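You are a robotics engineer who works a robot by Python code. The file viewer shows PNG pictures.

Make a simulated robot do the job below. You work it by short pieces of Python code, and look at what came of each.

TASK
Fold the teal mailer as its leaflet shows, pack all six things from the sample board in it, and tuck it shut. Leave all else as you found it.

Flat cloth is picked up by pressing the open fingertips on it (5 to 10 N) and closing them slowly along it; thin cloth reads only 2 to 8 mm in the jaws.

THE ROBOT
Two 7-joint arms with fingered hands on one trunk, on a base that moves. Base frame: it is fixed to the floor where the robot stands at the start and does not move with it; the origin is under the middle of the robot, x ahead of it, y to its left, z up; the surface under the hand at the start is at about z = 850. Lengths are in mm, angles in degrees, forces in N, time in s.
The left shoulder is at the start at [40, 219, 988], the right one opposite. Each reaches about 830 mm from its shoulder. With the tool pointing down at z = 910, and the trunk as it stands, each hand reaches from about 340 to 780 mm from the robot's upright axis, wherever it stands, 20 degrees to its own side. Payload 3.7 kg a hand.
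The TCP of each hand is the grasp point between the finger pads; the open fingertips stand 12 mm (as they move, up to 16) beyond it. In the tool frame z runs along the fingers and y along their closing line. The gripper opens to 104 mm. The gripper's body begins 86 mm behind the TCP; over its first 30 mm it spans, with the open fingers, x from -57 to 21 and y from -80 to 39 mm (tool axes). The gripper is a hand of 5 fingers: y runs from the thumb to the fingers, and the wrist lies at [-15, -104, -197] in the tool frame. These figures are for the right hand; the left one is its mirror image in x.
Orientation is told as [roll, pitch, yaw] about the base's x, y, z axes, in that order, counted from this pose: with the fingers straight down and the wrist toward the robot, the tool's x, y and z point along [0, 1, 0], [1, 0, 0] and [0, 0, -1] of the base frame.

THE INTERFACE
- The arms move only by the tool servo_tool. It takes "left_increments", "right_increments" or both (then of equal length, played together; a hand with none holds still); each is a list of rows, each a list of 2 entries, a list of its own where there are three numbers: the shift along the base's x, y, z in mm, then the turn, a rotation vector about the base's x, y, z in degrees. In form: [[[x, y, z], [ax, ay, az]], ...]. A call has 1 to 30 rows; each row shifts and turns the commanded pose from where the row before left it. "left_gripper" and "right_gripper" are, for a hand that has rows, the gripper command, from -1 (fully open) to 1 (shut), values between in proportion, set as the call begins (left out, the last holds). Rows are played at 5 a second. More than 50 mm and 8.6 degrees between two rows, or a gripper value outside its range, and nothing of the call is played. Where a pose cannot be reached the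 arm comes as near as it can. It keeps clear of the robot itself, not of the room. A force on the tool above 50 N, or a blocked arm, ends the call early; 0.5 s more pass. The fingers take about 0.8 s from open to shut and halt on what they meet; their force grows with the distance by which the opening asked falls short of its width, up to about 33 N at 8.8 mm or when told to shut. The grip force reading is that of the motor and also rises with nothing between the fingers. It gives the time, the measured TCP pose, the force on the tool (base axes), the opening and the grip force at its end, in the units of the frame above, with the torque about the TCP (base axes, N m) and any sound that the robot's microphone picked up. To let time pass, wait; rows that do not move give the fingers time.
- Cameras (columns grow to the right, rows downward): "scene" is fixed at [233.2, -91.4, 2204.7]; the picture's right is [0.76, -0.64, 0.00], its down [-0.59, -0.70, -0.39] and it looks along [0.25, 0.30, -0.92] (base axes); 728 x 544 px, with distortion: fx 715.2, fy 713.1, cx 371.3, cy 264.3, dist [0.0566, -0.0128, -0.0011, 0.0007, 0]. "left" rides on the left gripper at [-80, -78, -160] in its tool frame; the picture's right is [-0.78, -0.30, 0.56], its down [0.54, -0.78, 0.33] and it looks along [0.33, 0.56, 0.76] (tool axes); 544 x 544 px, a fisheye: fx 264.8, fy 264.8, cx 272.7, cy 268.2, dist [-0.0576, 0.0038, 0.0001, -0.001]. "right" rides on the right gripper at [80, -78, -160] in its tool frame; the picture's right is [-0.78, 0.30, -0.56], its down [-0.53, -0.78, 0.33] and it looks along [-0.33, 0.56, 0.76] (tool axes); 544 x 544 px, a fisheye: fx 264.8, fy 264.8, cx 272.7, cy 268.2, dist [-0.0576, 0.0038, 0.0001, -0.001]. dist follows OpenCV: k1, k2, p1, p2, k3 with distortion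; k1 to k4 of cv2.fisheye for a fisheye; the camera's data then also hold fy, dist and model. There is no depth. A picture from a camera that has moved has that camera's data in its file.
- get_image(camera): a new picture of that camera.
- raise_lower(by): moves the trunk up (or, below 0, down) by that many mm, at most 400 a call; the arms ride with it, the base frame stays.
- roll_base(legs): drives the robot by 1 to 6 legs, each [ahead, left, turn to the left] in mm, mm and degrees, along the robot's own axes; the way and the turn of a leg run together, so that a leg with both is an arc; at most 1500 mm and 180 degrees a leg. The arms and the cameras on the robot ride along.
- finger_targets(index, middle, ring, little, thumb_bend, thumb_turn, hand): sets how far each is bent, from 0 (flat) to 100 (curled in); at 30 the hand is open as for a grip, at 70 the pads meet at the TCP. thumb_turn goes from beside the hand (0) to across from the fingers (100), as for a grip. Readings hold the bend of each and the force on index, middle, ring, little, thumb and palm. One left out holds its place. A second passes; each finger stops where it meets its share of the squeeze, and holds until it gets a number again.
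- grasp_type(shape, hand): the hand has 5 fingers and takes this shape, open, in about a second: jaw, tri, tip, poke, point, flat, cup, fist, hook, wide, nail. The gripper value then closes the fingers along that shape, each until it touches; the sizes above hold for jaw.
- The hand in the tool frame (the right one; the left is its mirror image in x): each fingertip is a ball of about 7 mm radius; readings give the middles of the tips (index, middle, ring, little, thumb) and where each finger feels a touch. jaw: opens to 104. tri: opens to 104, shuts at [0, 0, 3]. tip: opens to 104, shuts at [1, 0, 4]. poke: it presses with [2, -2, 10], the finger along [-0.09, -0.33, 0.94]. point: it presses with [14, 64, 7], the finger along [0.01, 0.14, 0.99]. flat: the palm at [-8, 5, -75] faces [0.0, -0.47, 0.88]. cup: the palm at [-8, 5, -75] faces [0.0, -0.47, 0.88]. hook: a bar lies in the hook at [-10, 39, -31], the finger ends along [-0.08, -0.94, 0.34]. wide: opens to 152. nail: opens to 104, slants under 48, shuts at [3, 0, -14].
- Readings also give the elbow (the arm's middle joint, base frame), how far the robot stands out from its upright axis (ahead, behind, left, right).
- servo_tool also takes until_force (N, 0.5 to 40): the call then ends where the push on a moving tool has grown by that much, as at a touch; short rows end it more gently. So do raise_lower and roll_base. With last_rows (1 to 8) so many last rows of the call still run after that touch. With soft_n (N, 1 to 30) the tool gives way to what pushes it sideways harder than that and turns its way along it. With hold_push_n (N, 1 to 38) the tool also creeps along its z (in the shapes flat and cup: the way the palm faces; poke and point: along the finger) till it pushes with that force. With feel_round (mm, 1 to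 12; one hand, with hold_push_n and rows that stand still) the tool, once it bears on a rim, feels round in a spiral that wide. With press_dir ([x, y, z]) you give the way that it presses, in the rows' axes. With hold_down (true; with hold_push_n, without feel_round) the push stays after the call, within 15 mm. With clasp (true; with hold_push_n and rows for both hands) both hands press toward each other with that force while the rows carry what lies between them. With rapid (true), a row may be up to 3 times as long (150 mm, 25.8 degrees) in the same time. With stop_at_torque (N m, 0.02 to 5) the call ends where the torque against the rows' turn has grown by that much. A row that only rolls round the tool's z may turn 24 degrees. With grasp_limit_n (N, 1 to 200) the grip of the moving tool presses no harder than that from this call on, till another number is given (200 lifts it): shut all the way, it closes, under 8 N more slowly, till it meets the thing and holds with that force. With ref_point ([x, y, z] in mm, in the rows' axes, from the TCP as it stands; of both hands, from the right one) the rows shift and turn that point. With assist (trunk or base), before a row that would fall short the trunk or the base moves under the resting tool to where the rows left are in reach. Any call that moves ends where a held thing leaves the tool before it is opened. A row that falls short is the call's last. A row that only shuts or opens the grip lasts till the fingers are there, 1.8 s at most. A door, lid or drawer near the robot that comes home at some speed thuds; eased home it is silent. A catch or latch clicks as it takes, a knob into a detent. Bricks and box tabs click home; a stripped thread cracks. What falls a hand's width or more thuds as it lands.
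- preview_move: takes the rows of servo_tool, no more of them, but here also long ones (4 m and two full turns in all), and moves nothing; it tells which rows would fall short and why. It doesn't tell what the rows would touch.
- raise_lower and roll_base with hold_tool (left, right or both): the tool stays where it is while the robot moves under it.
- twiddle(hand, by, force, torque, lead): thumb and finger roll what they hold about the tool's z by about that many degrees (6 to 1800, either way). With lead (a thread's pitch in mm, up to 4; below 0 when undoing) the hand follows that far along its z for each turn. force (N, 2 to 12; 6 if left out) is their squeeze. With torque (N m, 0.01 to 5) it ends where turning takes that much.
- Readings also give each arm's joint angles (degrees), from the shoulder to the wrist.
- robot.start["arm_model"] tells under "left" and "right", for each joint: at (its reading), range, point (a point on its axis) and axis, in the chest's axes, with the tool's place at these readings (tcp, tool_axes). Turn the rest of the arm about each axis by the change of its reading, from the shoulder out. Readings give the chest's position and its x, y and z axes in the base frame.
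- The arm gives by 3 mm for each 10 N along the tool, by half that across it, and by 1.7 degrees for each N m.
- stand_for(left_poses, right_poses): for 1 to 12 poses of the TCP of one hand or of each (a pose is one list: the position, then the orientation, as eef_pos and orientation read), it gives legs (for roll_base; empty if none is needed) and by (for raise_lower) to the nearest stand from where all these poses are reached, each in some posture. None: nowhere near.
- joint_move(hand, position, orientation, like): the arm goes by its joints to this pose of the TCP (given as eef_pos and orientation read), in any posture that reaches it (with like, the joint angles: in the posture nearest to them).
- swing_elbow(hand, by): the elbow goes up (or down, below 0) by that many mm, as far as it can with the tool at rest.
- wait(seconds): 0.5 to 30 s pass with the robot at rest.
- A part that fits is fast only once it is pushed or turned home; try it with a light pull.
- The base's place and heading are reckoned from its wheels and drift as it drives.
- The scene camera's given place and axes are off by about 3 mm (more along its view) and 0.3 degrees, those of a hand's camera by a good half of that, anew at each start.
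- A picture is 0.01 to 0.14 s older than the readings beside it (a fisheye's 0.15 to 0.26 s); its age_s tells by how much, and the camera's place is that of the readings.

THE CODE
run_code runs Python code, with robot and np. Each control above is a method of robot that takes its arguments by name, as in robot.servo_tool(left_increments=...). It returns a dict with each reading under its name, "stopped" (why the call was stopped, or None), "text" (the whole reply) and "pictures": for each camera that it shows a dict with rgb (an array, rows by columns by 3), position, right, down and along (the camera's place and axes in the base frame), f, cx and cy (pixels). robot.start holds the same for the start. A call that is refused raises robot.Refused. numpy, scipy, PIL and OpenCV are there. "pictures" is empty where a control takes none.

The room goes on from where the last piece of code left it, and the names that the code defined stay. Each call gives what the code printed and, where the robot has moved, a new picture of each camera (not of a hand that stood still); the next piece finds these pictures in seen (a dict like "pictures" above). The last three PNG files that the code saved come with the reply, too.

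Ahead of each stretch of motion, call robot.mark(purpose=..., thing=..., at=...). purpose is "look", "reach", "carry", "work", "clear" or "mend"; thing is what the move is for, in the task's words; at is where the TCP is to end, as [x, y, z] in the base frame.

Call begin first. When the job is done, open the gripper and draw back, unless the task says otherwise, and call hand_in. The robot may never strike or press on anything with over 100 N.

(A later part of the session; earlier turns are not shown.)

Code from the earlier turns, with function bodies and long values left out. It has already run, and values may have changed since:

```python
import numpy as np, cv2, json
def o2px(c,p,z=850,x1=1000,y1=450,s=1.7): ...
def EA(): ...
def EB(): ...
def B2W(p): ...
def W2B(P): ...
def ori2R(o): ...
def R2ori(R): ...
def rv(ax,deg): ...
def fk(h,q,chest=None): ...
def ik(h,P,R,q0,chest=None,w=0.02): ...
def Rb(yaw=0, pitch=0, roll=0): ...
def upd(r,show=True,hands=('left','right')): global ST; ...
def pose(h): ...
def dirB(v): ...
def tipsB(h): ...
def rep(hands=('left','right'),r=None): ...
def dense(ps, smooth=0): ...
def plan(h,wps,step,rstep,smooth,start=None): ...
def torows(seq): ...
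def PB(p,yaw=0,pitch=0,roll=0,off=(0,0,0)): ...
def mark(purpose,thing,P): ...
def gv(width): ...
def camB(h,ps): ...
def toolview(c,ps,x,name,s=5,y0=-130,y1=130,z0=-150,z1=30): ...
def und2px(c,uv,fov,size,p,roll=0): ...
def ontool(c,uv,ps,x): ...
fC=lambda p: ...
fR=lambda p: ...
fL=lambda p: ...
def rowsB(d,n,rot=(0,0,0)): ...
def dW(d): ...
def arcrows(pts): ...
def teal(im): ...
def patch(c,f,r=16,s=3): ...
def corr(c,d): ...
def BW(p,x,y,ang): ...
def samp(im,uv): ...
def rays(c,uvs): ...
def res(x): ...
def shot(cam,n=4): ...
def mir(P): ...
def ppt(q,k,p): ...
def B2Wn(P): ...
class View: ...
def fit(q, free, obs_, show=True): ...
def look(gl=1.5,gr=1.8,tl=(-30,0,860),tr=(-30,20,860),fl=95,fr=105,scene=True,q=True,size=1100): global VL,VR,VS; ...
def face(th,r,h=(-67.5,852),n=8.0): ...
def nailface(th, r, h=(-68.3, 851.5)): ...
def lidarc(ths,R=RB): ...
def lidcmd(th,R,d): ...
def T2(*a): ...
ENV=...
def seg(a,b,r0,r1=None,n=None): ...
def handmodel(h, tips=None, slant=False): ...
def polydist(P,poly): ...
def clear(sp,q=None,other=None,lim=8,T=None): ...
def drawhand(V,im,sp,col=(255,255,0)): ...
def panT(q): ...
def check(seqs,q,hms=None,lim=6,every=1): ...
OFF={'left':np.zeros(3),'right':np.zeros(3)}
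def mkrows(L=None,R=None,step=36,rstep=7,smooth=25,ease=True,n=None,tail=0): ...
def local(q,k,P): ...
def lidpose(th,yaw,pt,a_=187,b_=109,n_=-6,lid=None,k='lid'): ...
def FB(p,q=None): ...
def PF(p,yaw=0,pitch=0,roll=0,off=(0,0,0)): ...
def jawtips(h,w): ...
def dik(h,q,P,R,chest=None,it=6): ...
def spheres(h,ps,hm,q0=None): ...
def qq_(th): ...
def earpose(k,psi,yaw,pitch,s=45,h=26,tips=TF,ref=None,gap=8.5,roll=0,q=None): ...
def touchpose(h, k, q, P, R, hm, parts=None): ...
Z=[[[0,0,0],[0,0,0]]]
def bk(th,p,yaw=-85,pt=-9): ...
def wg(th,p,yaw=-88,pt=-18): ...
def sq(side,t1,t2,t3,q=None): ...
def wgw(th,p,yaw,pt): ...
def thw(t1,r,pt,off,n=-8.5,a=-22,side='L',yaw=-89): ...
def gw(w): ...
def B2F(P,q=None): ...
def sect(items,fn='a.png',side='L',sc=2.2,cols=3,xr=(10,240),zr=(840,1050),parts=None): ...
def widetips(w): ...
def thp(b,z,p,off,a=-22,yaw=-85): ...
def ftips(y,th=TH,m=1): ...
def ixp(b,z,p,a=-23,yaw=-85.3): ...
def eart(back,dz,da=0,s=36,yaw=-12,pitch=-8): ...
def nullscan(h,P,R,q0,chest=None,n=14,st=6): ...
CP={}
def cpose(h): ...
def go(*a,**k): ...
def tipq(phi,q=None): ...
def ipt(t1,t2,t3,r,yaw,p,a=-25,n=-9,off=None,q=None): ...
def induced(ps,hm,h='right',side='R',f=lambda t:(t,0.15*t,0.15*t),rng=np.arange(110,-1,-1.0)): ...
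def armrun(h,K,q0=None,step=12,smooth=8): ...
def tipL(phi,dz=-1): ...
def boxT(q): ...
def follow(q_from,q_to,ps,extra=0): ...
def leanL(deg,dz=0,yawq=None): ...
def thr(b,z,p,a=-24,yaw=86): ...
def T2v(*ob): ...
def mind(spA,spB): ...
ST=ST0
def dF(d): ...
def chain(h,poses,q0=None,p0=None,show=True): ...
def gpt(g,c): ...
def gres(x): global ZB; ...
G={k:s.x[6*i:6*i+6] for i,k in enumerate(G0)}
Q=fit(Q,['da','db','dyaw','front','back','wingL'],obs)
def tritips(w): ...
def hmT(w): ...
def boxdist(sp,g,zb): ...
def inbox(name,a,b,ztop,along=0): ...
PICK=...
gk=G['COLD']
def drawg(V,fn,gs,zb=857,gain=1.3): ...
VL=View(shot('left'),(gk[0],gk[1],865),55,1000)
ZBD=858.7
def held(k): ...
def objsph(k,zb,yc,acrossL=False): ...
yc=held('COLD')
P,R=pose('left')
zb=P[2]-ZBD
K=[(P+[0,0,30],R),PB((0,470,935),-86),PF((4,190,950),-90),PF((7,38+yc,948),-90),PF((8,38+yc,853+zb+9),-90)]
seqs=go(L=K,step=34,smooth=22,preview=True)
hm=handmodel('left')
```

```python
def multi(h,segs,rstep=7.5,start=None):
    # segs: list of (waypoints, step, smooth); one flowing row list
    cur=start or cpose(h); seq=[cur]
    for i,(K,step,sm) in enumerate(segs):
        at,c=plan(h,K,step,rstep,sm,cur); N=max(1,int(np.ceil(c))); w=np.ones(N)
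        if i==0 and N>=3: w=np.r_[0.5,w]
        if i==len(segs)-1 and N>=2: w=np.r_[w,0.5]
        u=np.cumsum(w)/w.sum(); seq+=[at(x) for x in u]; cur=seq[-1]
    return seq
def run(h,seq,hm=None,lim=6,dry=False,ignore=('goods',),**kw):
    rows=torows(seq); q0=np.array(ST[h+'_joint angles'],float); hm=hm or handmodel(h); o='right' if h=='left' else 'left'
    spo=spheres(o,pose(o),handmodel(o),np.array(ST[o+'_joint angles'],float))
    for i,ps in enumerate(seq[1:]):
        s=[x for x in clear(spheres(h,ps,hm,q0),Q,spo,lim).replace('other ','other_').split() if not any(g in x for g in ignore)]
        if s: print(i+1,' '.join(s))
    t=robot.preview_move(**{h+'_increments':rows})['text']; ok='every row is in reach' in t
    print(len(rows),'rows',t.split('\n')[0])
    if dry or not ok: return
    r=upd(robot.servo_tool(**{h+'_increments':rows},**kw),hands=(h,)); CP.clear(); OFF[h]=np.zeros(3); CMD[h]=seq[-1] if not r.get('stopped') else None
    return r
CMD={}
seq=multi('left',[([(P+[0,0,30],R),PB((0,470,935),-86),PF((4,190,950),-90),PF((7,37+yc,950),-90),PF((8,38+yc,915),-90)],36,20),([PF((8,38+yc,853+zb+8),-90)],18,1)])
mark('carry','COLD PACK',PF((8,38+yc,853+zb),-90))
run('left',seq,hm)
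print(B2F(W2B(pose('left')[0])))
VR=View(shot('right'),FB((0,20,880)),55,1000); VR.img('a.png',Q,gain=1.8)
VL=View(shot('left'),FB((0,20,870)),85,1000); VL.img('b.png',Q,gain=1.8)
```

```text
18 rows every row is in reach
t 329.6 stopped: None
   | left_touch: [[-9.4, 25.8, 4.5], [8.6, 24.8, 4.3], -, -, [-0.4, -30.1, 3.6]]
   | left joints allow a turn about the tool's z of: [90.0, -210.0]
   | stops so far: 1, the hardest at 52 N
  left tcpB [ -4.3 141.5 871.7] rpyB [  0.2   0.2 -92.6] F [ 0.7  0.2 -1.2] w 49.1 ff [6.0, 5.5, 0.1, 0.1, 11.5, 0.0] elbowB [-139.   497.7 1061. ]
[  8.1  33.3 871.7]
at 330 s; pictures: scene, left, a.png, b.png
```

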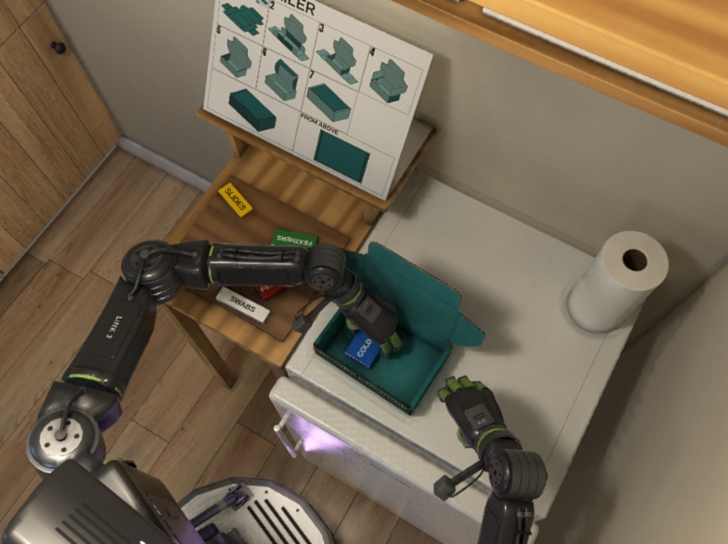

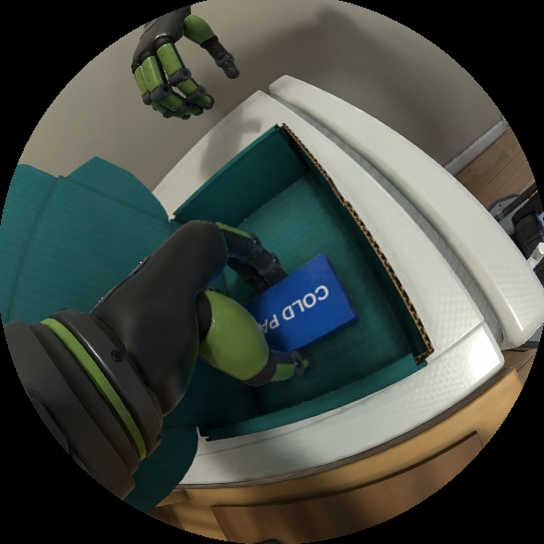

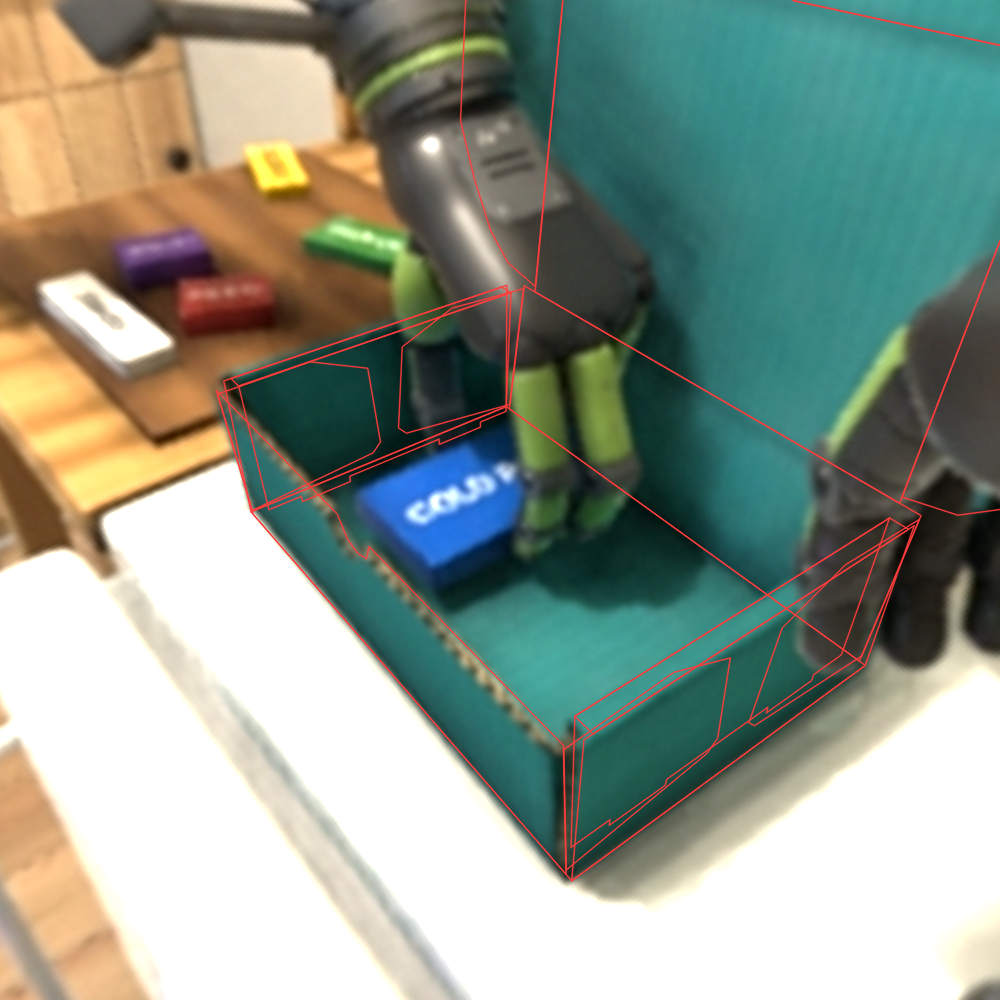

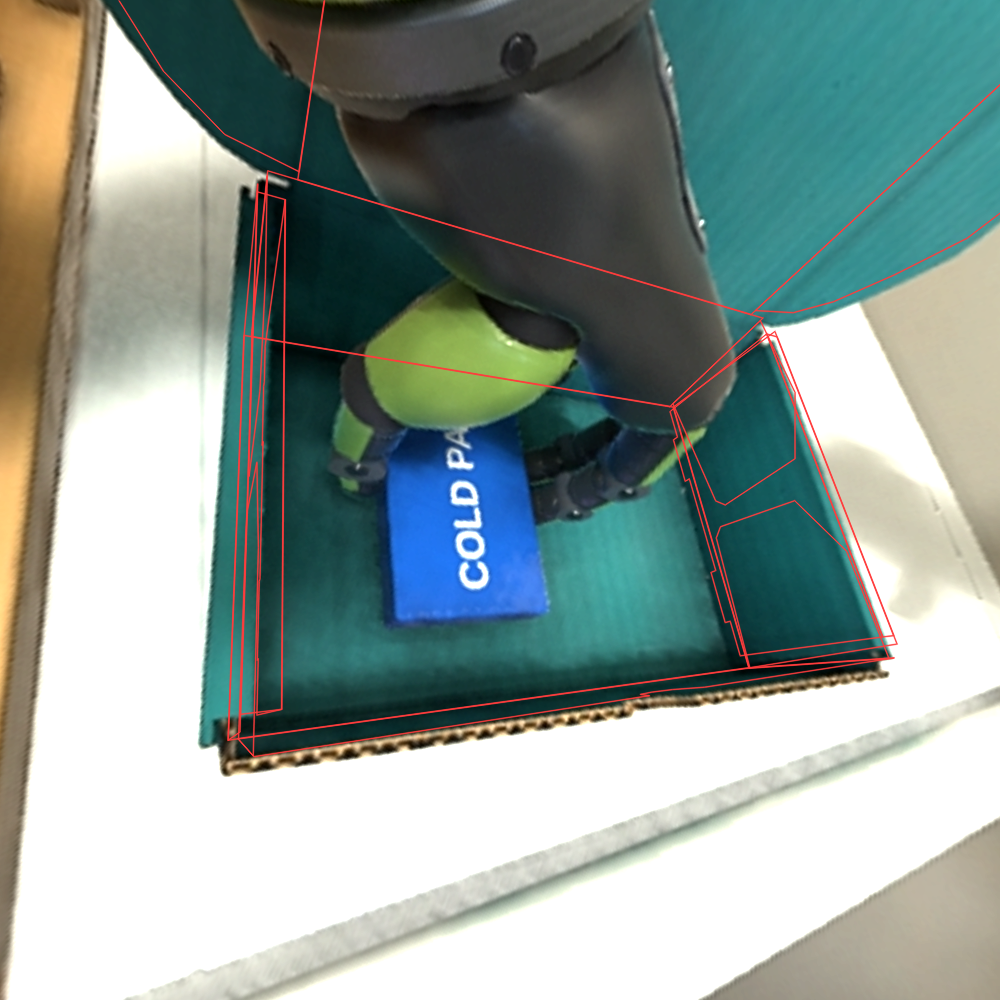

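```python
QR=dict(Q)
obs=[(VL,(226,768),'front',(-133.3,104)),(VL,(886,675),'front',(-133.3,-104)),(VL,(203,745),'sideL',(-69,173.5,-1.5)),(VL,(243,188),'sideL',(69,173.5,-1.5)),(VL,(763,330),'back',(133.5,-104)),(VL,(262,180),'back',(133.5,104))]
Q=fit(Q,['da','db','dyaw','front','back'],obs)
cur=W2B(pose('left')[0]); tg=FB((8,38+yc,cur[2])); d=tg-cur; print(d)
upd(robot.servo_tool(left_increments=rowsB((d[0],d[1]-1,-2),1)+rowsB((0,0,-10),4),until_force=3),hands=('left',))
print(B2F(W2B(pose('left')[0])))
```

```text
{'da': np.float64(-17.8), 'db': np.float64(112.1), 'dyaw': np.float64(-3.9), 'front': np.float64(86.6), 'back': np.float64(84.5)} res [ 0.3  0.  -1.5 -1.5  1.3 -0.1 -2.8  0.5 -0.2 -0.9 -0.5  0.9]
[-3.   5.6  0. ]
t 331.2 stopped: stopped in row 5 (left hand): the force on the tool changed by as much as was asked; the commanded pose now lies on the row's line, as far along as the tool got
   | left_touch: [[-8.6, 26.7, 6.4], [8.9, 25.3, 3.8], -, -, [0.2, -31.0, 2.7]]
   | left joints allow a turn about the tool's z of: [100.0, -210.0]
   | stops so far: 1, the hardest at 52 N
   | stopped in row 5 (left hand): the force on the tool changed by as much as was asked; the commanded pose now lies on the row's line, as far along as the tool got
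  left tcpB [ -8.5 145.5 864.9] rpyB [  0.3  -0.1 -92.6] F [ 0.8  0.1 -0.7] w 49.0 ff [8.0, 5.4, 0.0, 0.1, 11.7, 0.0] elbowB [-143.2  503.2 1056.6]
[  7.   34.  864.9]
at 331 s; pictures: scene, left
```

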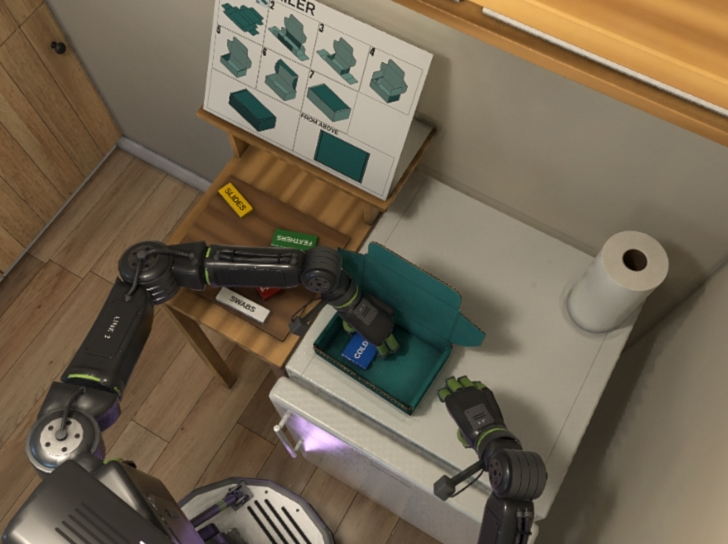

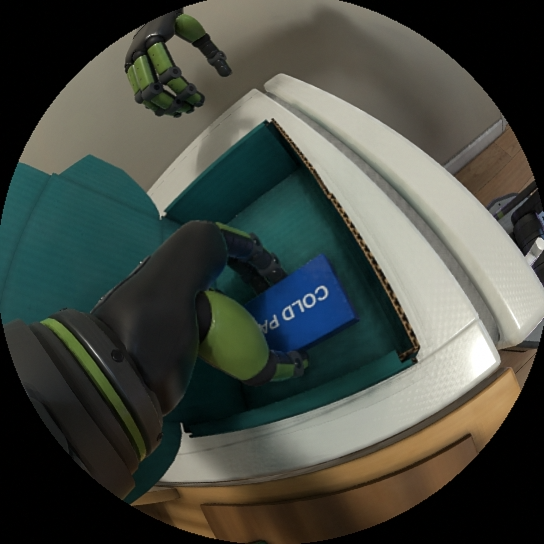

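```python
mark('clear','COLD PACK',pose('left'))
upd(robot.servo_tool(left_increments=rowsB((0,0.5,1.2),1)+Z*2,left_gripper=gv(65)),hands=('left',))
print(ST['left_fingertips'])
ENV['board']=((-88,291,850),(171,595,858.7)); ENV['goods']=((-85,335,856),(150,590,873))
def pickpose(k,z,dx=0,roll=0,dy=0):
    yaw=PICK[k][0]; return PB((G[k][0],G[k][1],z),yaw,0,roll,(-dx,-dy,0))
P,R=pose('left')
tgt=pickpose('FEATH',880,12)
seq=multi('left',[([(P+[0,0,45],R)],24,1),([(P+[0,0,78],R),PF((-12,130,955),-72),PB((20,350,955),-22),PB((75,400,940),12),(tgt[0]+[0,0,22],tgt[1])],36,20),([tgt],16,1)])
hm=hmT(65)
run('left',seq,hm,lim=14,dry=True)
```

```text
t 333.0 stopped: None
   | left_mean force: [-0.07, -0.16, 0.07]
   | right_mean force: [-0.11, -0.01, 0.07]
   | left joints allow a turn about the tool's z of: [120.0, -210.0]
   | stops so far: 1, the hardest at 52 N
  left tcpB [ -9.7 147.6 865.2] rpyB [  0.2   0.1 -92.6] F [-0.3 -0.8  0.6] w 65.9 ff [0.1, 0.0, 0.0, 0.0, 0.0, 0.0] elbowB [-144.3  503.9 1058.2]
[[-8.8, 40.4, 3.7], [8.3, 39.8, 3.7], [25.7, -7.8, -56.3], [36.6, -7.8, -61.4], [0.2, -41.9, 3.1]]
1 thumb/efL:12 thumb/ebL:9 thumb/sideL:11 thumb/ridgeL:5 thumb/inL:4 thumbtip/inL:13 palm/lid:12
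2 thumb/ridgeL:8 thumb/inL:8 thumbtip/ridgeL:13 thumbtip/inL:13 palm/lid:13
10 middle/wingL:12
22 indextip/board:11 middletip/board:10 thumbtip/board:11
22 rows every row is in reach
at 333 s; pictures: scene, left
```

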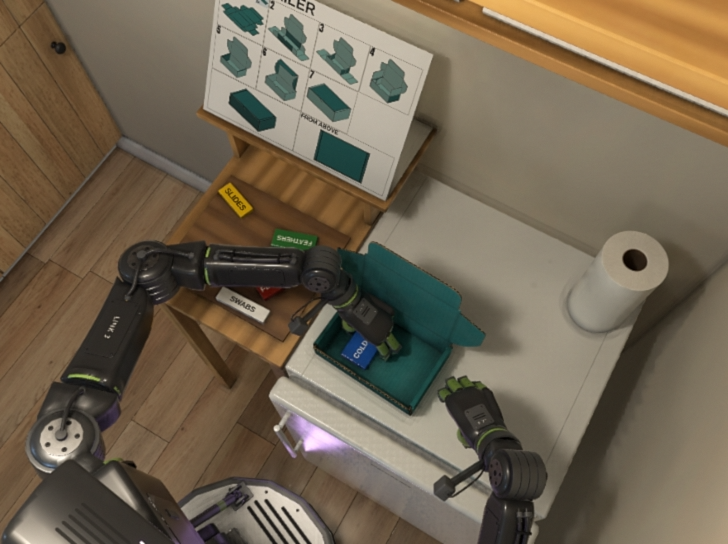

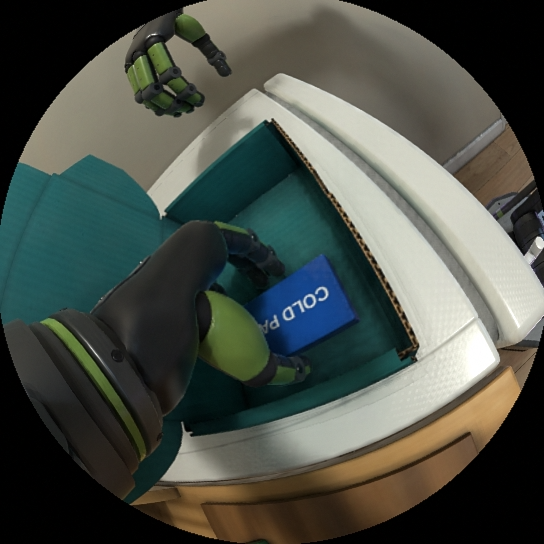

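```python
tgt=pickpose('FEATH',877,12)
seq=multi('left',[([(P+np.array(dW((0,-3,45))),R)],24,1),([(P+np.array(dW((-2,-2,78))),R),PF((-22,130,955),-72),PB((15,350,955),-22),PB((75,400,940),12),(tgt[0]+[0,0,22],tgt[1])],38,20),([tgt],14,1)],rstep=8.2)
mark('reach','FEATHERS',pickpose('FEATH',871.5,12))
run('left',seq,hm,lim=10)
VL=View(shot('left'),(G['FEATH'][0],G['FEATH'][1],865),55,1000); drawg(VL,'a.png',[G[k] for k in G if k!='COLD'])
print(tipsB('left'),W2B(tgt[0]))
```

```text
1 thumb/ridgeL:6 thumb/inL:5
20 indextip/board:8 middletip/board:7 thumbtip/board:8
20 rows every row is in reach
t 337.5 stopped: None
   | left joints allow a turn about the tool's z of: [140.0, -110.0]
   | stops so far: 1, the hardest at 52 N
  left tcpB [ 97.4 392.6 877.4] rpyB [-0.1  0.2 19.3] F [-0.1 -0.1  0.8] w 65.9 ff [0.0, 0.0, 0.0, 0.0, 0.0, 0.0] elbowB [-191.8  606.  1086.5]
[[138.4 397.6 873.6]
 [132.2 413.5 873.5]
 [ 81.7 414.4 933.7]
 [ 78.1 424.7 938.8]
 [ 57.8 378.9 874.4]] [ 97.  394.2 877. ]
at 338 s; pictures: scene, left, a.png
```

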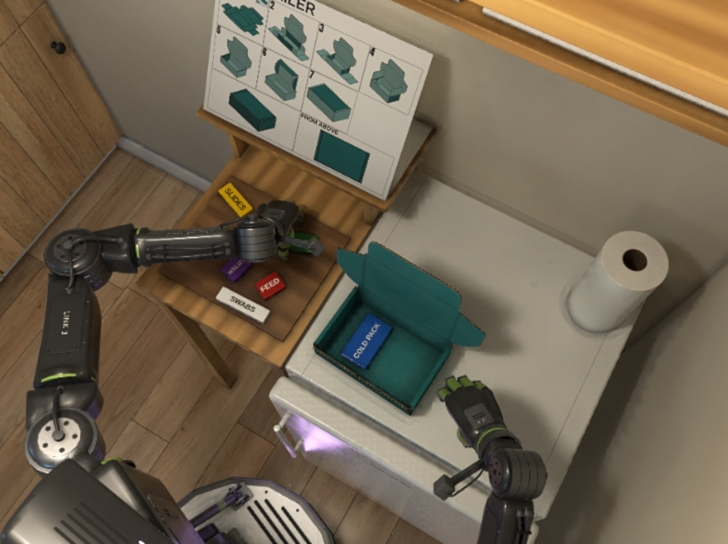

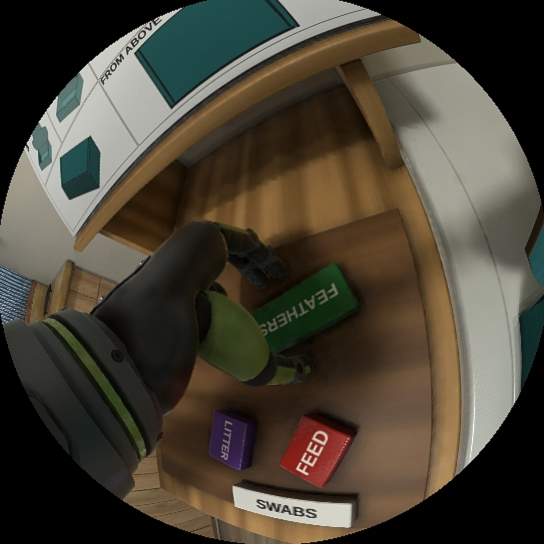

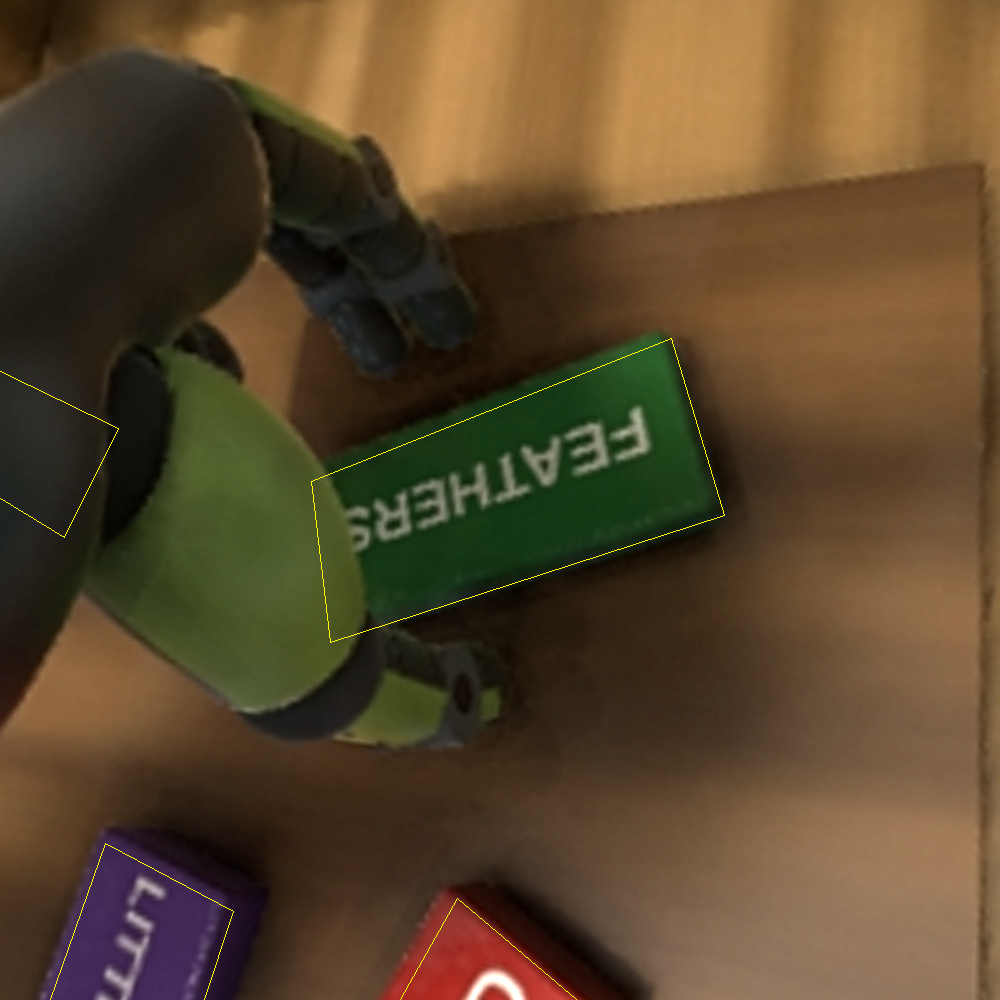

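```python
upd(robot.servo_tool(left_increments=rowsB((1,1,-3.2),1)+rowsB((0,0,-3.0),2),left_gripper=gv(50),until_force=3),hands=('left',))
print(tipsB('left'))
upd(robot.servo_tool(left_increments=Z*5,left_gripper=1,grasp_limit_n=12),hands=('left',))
print(ST['left_fingertips'],tipsB('left'))
```

```text
t 339.2 stopped: None
   | left joints allow a turn about the tool's z of: [140.0, -110.0]
   | stops so far: 1, the hardest at 52 N
  left tcpB [ 97.6 394.6 871.6] rpyB [ 0.   0.2 19.3] F [-0.2 -0.5 -0.2] w 49.6 ff [0.0, 0.0, 0.1, 0.0, 0.1, 0.1] elbowB [-193.4  604.4 1087.3]
[[131.  395.9 868. ]
 [124.7 413.5 867.7]
 [ 83.4 415.3 927.1]
 [ 77.9 425.3 933.5]
 [ 66.  383.7 868.3]]
t 341.1 stopped: None
   | left_mean force: [-0.1, -0.07, -0.1]
   | left_touch: [[-8.5, 18.8, 4.0], [9.0, 19.9, 3.8], -, -, [-0.2, -20.9, 2.7]]
   | right_mean force: [-0.01, -0.13, 0.08]
   | left joints allow a turn about the tool's z of: [140.0, -110.0]
   | stops so far: 1, the hardest at 52 N
  left tcpB [ 97.6 394.5 871.7] rpyB [ 0.   0.2 19.3] F [0.5 1.  0.6] w 35.7 ff [6.2, 5.7, 0.1, 0.0, 11.8, 0.1] elbowB [-193.4  604.4 1087.3]
[[-8.4, 23.3, 4.4], [9.1, 24.7, 3.9], [25.1, -7.1, -63.0], [35.2, -6.4, -68.1], [0.6, -26.2, 3.6]] [[122.4 394.3 867.2]
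 [117.9 411.2 867.7]
 [ 82.9 415.9 934.7]
 [ 80.2 425.7 939.8]
 [ 72.7 386.4 868.2]]
at 341 s; pictures: scene, left
```

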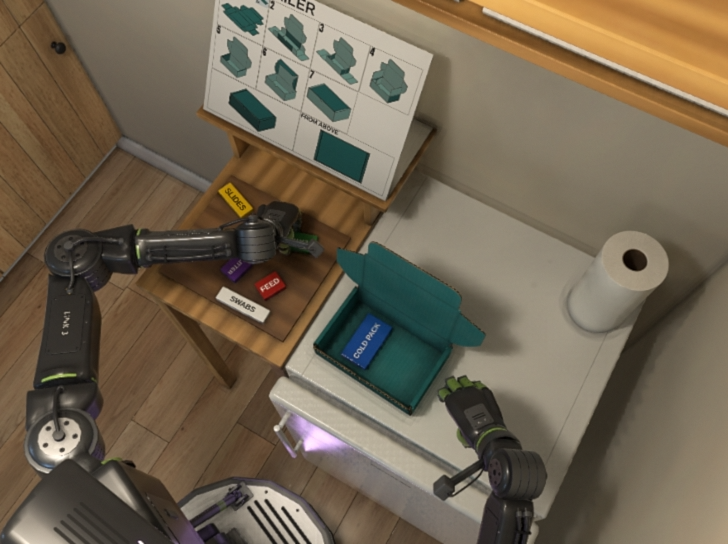

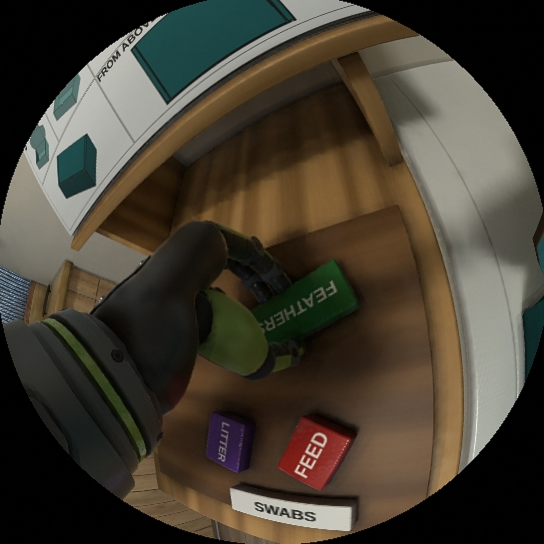

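```python
P,R=pose('left'); zb=P[2]-ZBD; yc=-0.8
hm=handmodel('left'); o=objsph('FEATH',zb,yc); o[:,0]-=12; hm['obj']=o
seq=multi('left',[([(P+[0,0,30],R),PB((72,400,935),10),PB((12,345,955),-24),PF((-18,130,955),-72),PF((8,-20,950),-90),PF((11,-32.5,930),-90),PF((11,-32.5,905),-90)],38,14),([PF((11,-32.5,853+zb+9),-90)],16,1)],rstep=8.2)
mark('carry','FEATHERS',PF((11,-32.5,853+zb),-90))
run('left',seq,hm,lim=8)
print(B2F(W2B(pose('left')[0])))
VR=View(shot('right'),FB((0,0,880)),55,1000); VR.img('a.png',None,gain=1.8)
VL=View(shot('left'),FB((0,0,870)),85,1000); VL.img('b.png',Q,gain=1.8)
```

```text
19 palm/lid:8 wrist/tuck:6
20 palm/lid:7 wrist/tuck:6
21 middle/ridgeR:6 middle/inR:6 palm/lid:6 wrist/tuck:5
22 middle/inR:6 palm/lid:6 wrist/lid:7 wrist/tuck:5
22 rows every row is in reach
t 346.5 stopped: None
   | left_touch: [[-7.3, 19.4, 4.1], [9.2, 20.2, 3.6], -, -, [0.8, -20.7, 2.7]]
   | left joints allow a turn about the tool's z of: [60.0, -150.0]
   | stops so far: 1, the hardest at 52 N
  left tcpB [ -8.7  79.8 876.1] rpyB [ -0.1  -0.2 -94. ] F [-1.  -0.6 -0.2] w 35.1 ff [5.8, 5.9, 0.0, 0.1, 11.9, 0.0] elbowB [-129.9  437.4 1057.6]
[ 11.3 -31.5 876.1]
at 346 s; pictures: scene, left, a.png, b.png
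```

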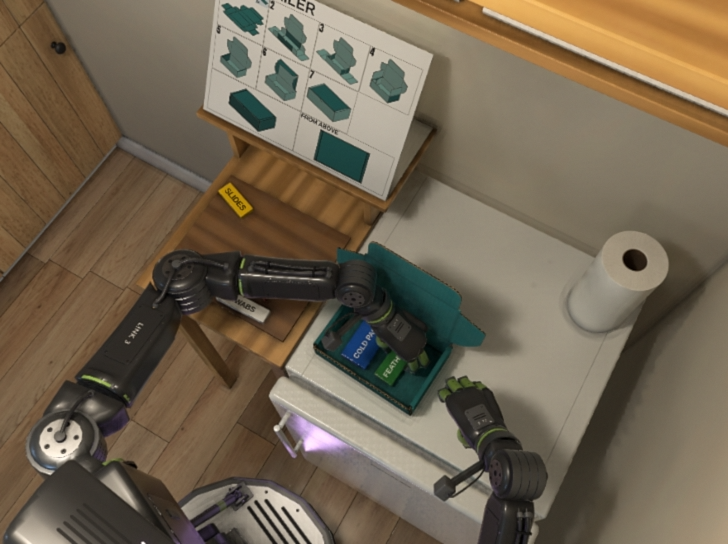

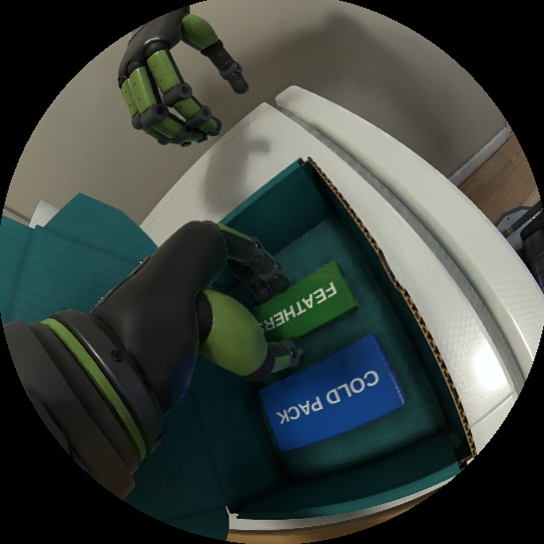

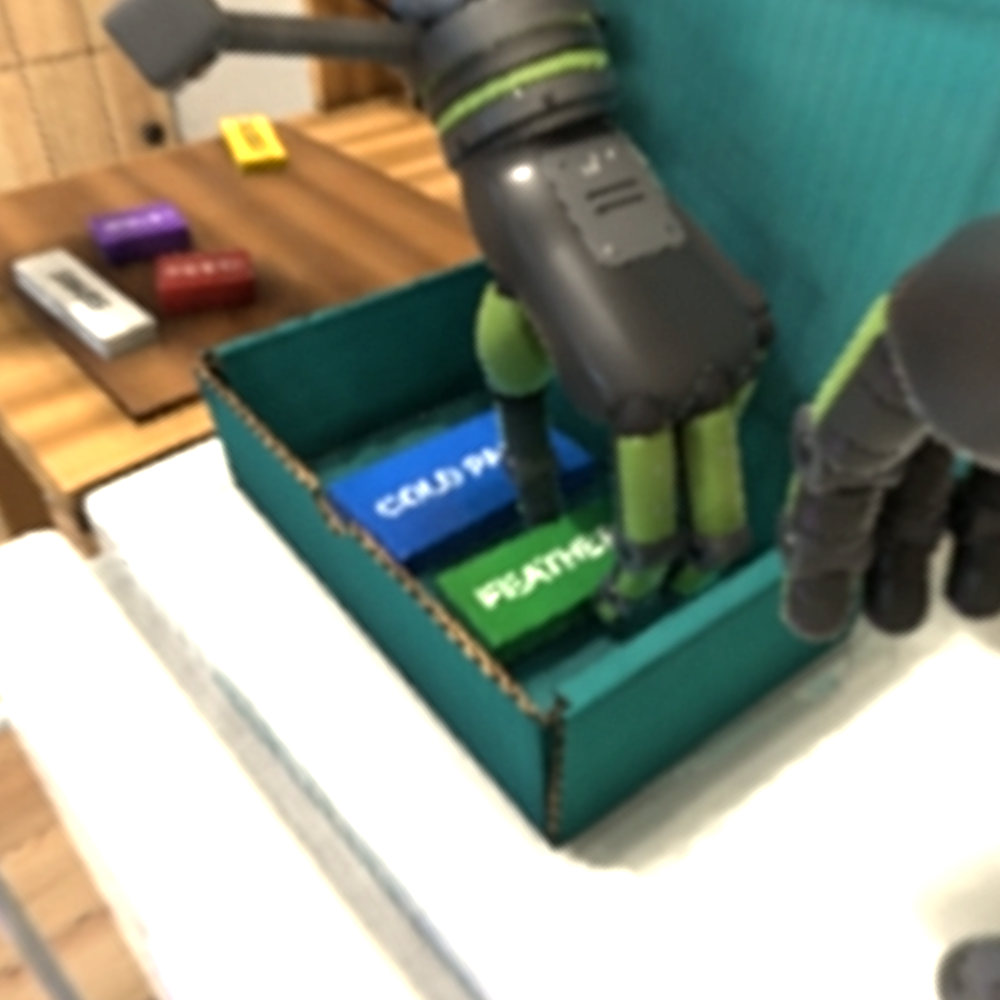

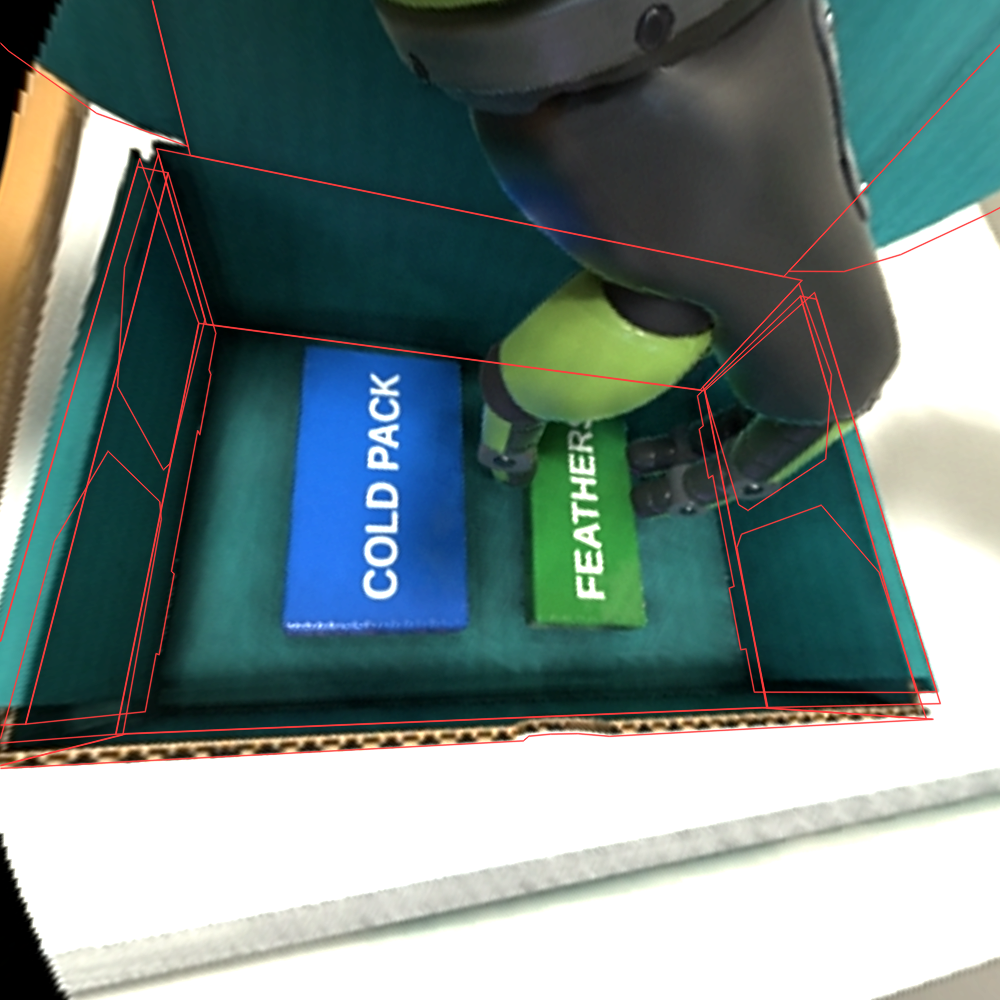

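```python
upd(robot.servo_tool(left_increments=rowsB((0,-0.5,-5),1)+rowsB((0,0,-6.5),2),until_force=3),hands=('left',))
mark('clear','FEATHERS',pose('left'))
upd(robot.servo_tool(left_increments=rowsB((0,0,1.0),1)+Z,left_gripper=gv(47)),hands=('left',))
print(ST['left_fingertips'],B2F(W2B(pose('left')[0])))
P,R=pose('left')
tgt=pickpose('FEED',890,0,8,1.5)
seq=multi('left',[([(P+np.array(dW((-3,2,40))),R)],24,1),([(P+np.array(dW((-10,20,78))),R),PF((-25,130,955),-60,0,4),PB((-15,350,945),-28,0,8),(tgt[0]+[0,0,18],tgt[1])],40,20),([tgt],18,1)],rstep=8.2)
run('left',seq,hmT(47),lim=10,dry=True)
```

```text
t 347.8 stopped: stopped in row 3 (left hand): the force on the tool changed by as much as was asked; the commanded pose now lies on the row's line, as far along as the tool got
   | left_touch: [[-8.1, 18.7, 3.7], [8.7, 19.6, 3.2], -, -, [0.7, -20.3, 3.7]]
   | left joints allow a turn about the tool's z of: [60.0, -150.0]
   | stops so far: 1, the hardest at 52 N
   | stopped in row 3 (left hand): the force on the tool changed by as much as was asked; the commanded pose now lies on the row's line, as far along as the tool got
  left tcpB [ -6.7  79.  866.7] rpyB [ -0.1  -0.2 -94. ] F [0.3 0.1 2.2] w 35.1 ff [6.0, 5.9, 0.0, 0.1, 11.9, 0.0] elbowB [-130.7  438.9 1057.5]
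t 348.7 stopped: None
   | left joints allow a turn about the tool's z of: [60.0, -150.0]
   | stops so far: 1, the hardest at 52 N
  left tcpB [ -5.   79.9 868. ] rpyB [ -0.1  -0.2 -94. ] F [-0.3  0.5  1. ] w 43.6 ff [0.0, 0.0, 0.0, 0.0, 0.0, 0.1] elbowB [-130.2  442.  1056.1]
[[-9.2, 28.9, 3.6], [9.9, 29.6, 3.7], [25.3, -4.7, -64.5], [36.8, -5.2, -70.1], [-0.4, -31.1, 3.0]] [ 15.  -31.2 868. ]
1 index/ridgeR:9 index/inR:9 middle/ridgeR:7 middle/inR:7 little/lid:7 palm/lid:4 wrist/tuck:2
2 little/lid:9 palm/lid:7 wrist/tuck:5
13 rows every row is in reach
at 349 s; pictures: scene, left
```

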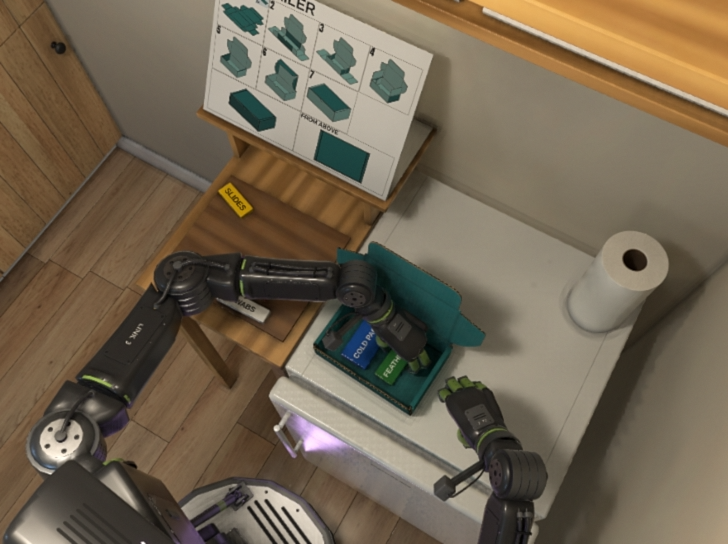

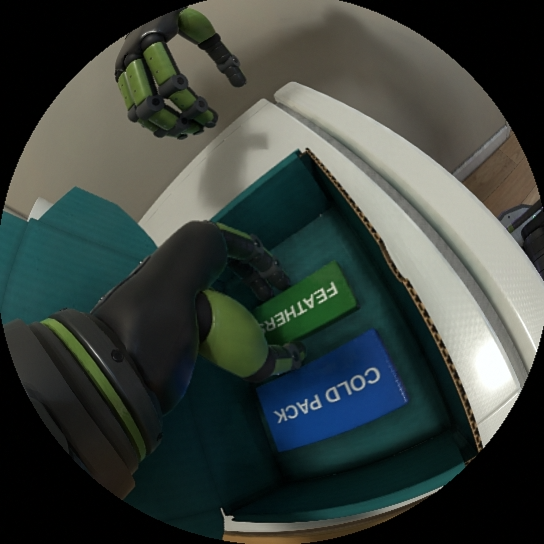

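```python
seq=multi('left',[([(P+np.array(dW((-7,2,40))),R)],24,1),([(P+np.array(dW((-14,20,78))),R),PF((-25,130,955),-60,0,4),PB((-15,350,945),-28,0,8),(tgt[0]+[0,0,18],tgt[1])],40,20),([tgt],18,1)],rstep=8.2)
mark('reach','FEED',pickpose('FEED',872.5,0,8,1.5))
run('left',seq,hmT(47),lim=6)
VL=View(shot('left'),(G['FEED'][0],G['FEED'][1],865),55,1000); drawg(VL,'a.png',[G[k] for k in G if k not in('COLD','FEATH')])
print(W2B(tgt[0]))
```

```text
1 wrist/tuck:4
13 rows every row is in reach
t 352.4 stopped: None
   | left joints allow a turn about the tool's z of: [200.0, -120.0]
   | stops so far: 1, the hardest at 52 N
  left tcpB [ -8.8 369.6 889.8] rpyB [  8.1   0.2 -25.3] F [1.2 0.2 0. ] w 46.3 ff [0.0, 0.0, 0.0, 0.0, 0.0, 0.0] elbowB [-248.   663.3 1099.4]
[ -6.2 370.  890. ]
at 352 s; pictures: scene, left, a.png
```

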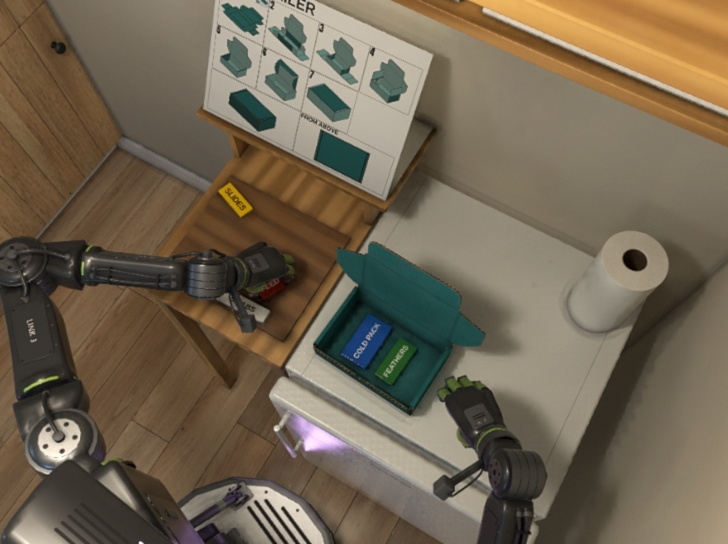

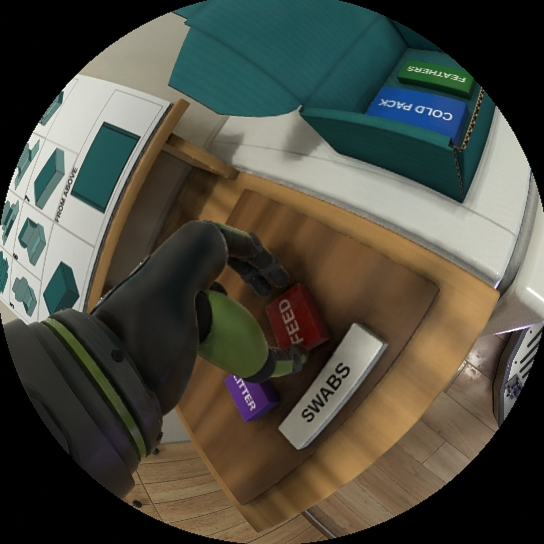

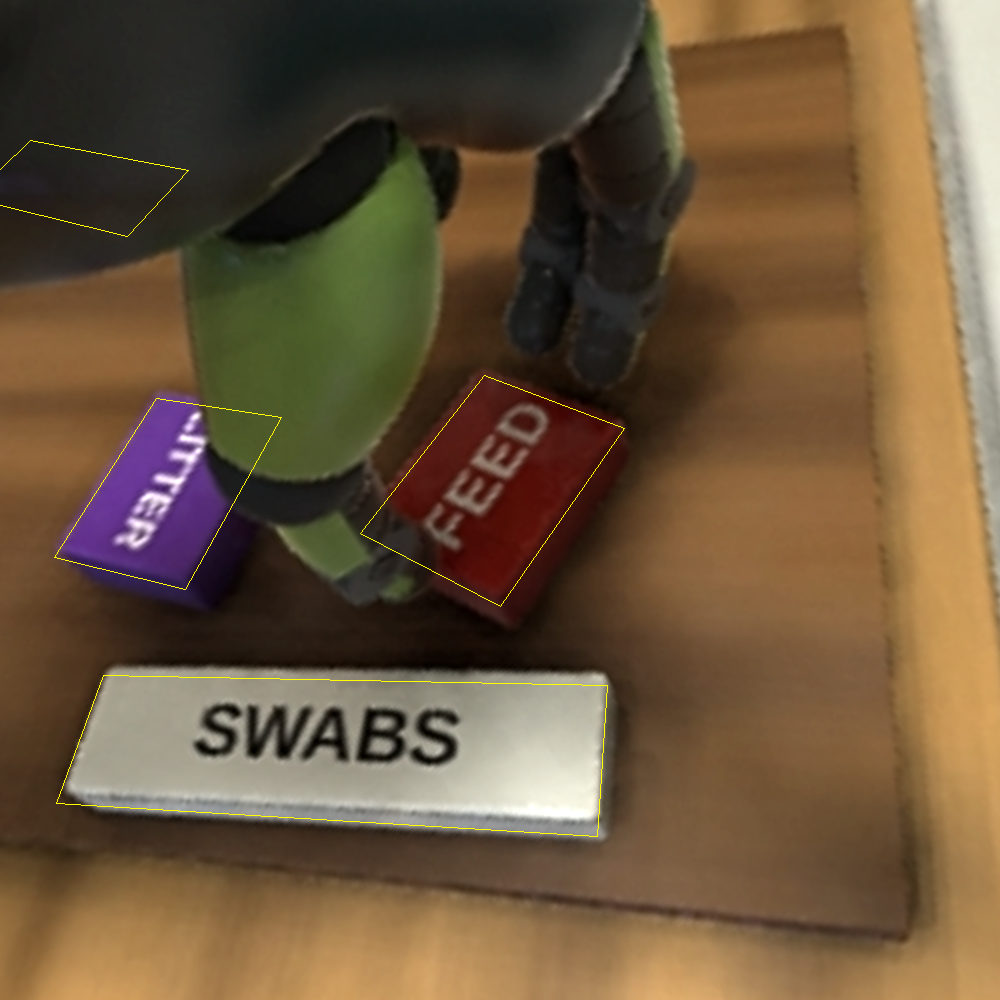

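```python
def down_and_grip(tgt,w,limit=12):
    d=W2B(tgt[0])-W2B(pose('left')[0]); n=max(2,int(np.ceil(-d[2]/5)))
    rows=rowsB((d[0],d[1],d[2]/n*0.6),1)+rowsB((0,0,d[2]-d[2]/n*0.6),n-1)
    r=upd(robot.servo_tool(left_increments=rows,left_gripper=gv(w),until_force=3),hands=('left',))
    if r.get('stopped') and pose('left')[0][2]>tgt[0][2]+2: print('stopped high'); return False
    upd(robot.servo_tool(left_increments=Z*4,left_gripper=1,grasp_limit_n=limit),hands=('left',))
    print(ST['left_fingertips']); return True
down_and_grip(pickpose('FEED',872.8,0,8,1.5),59)
```

```text
t 353.7 stopped: None
   | left joints allow a turn about the tool's z of: [200.0, -130.0]
   | stops so far: 1, the hardest at 52 N
  left tcpB [ -6.8 369.3 873.8] rpyB [  8.1   0.2 -25.3] F [-0.4 -0.4 -0.6] w 56.8 ff [0.0, 0.0, 0.1, 0.0, 0.0, 0.0] elbowB [-246.6  660.6 1097.1]
t 355.5 stopped: None
   | left_mean force: [0.08, 0.24, 0.06]
   | left_touch: [[-7.5, 24.5, 3.5], [9.1, 24.3, 3.5], -, -, [0.3, -24.7, 3.5]]
   | right_mean force: [0.09, -0.21, 0.04]
   | left joints allow a turn about the tool's z of: [200.0, -130.0]
   | stops so far: 1, the hardest at 52 N
  left tcpB [ -7. 369. 874.] rpyB [  8.1   0.2 -25.3] F [-0.1  0.6 -0.3] w 44.8 ff [5.9, 5.3, 0.1, 0.0, 11.2, 0.1] elbowB [-248.7  661.1 1095.3]
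[[-8.7, 30.3, 3.9], [9.0, 30.8, 3.3], [25.1, -6.6, -62.6], [36.0, -6.9, -68.4], [-0.8, -29.7, 2.4]]
at 356 s; pictures: scene, left
```

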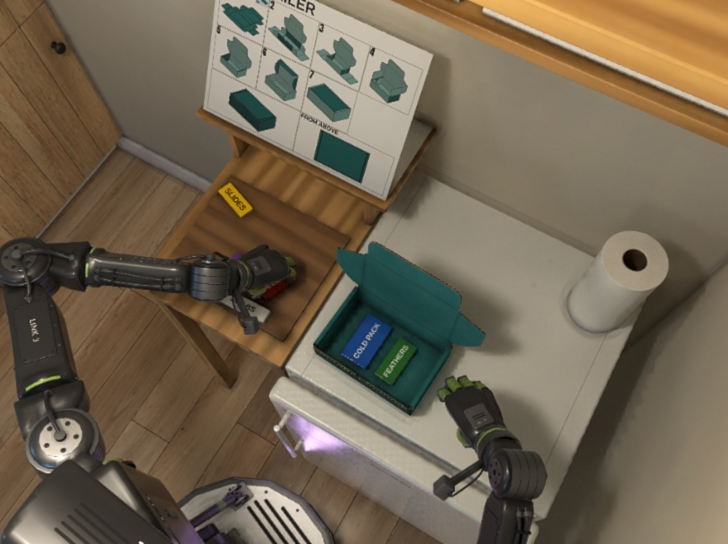

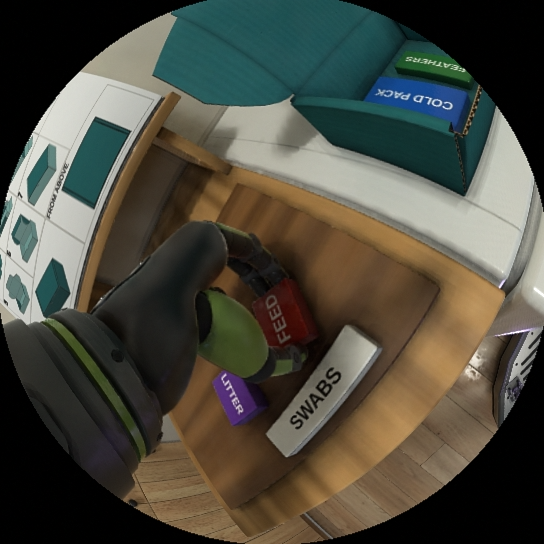

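```python
def carry(k,p,roll,ztop,via,hm,mid=None):
    P,R=pose('left'); zb=P[2]-ZBD; zt=ztop+zb; zh=max(950,zt+55)
    seq=multi('left',[([(P+[0,0,28],R)]+via+[PF((p[0]-6,p[1]+8,zh),-90,0,roll),PF((p[0],p[1],zh-22),-90,0,roll),PF((p[0],p[1],zt+28),-90,0,roll)],40,14),([PF((p[0],p[1],zt+7),-90,0,roll)],14,1)],rstep=8.2)
    mark('carry',k,PF((p[0],p[1],zt),-90,0,roll))
    run('left',seq,hm,lim=5)
    print(B2F(W2B(pose('left')[0])),'aim',p,zt)
    VL=View(shot('left'),FB((0,0,870)),85,1000); VL.img('b.png',Q,gain=1.8)
    VR=View(shot('right'),FB((0,10,880)),45,1000); VR.img('a.png',None,gain=1.8)
    return zt
hm=handmodel('left'); hm['obj']=objsph('FEED',15.3,0,True)
zt=carry('FEED',(25,36),8,863.7,[PB((-12,335,945),-36,0,8),PF((-10,130,955),-72,0,8)],hm)
```

```text
15 rows every row is in reach
t 359.6 stopped: None
   | left_touch: [[-7.7, 25.7, 4.3], [9.6, 24.4, 4.1], -, -, [1.1, -24.9, 2.7]]
   | left joints allow a turn about the tool's z of: [130.0, -190.0]
   | stops so far: 1, the hardest at 52 N
  left tcpB [  9.9 148.9 883.6] rpyB [  7.9   0.  -94. ] F [-0.1  0.3  0. ] w 44.4 ff [5.9, 5.5, 0.0, 0.0, 11.4, 0.0] elbowB [-143.7  513.1 1070. ]
[ 25.1  38.7 883.6] aim (25, 36) 879.0
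at 360 s; pictures: scene, left, b.png, a.png
```

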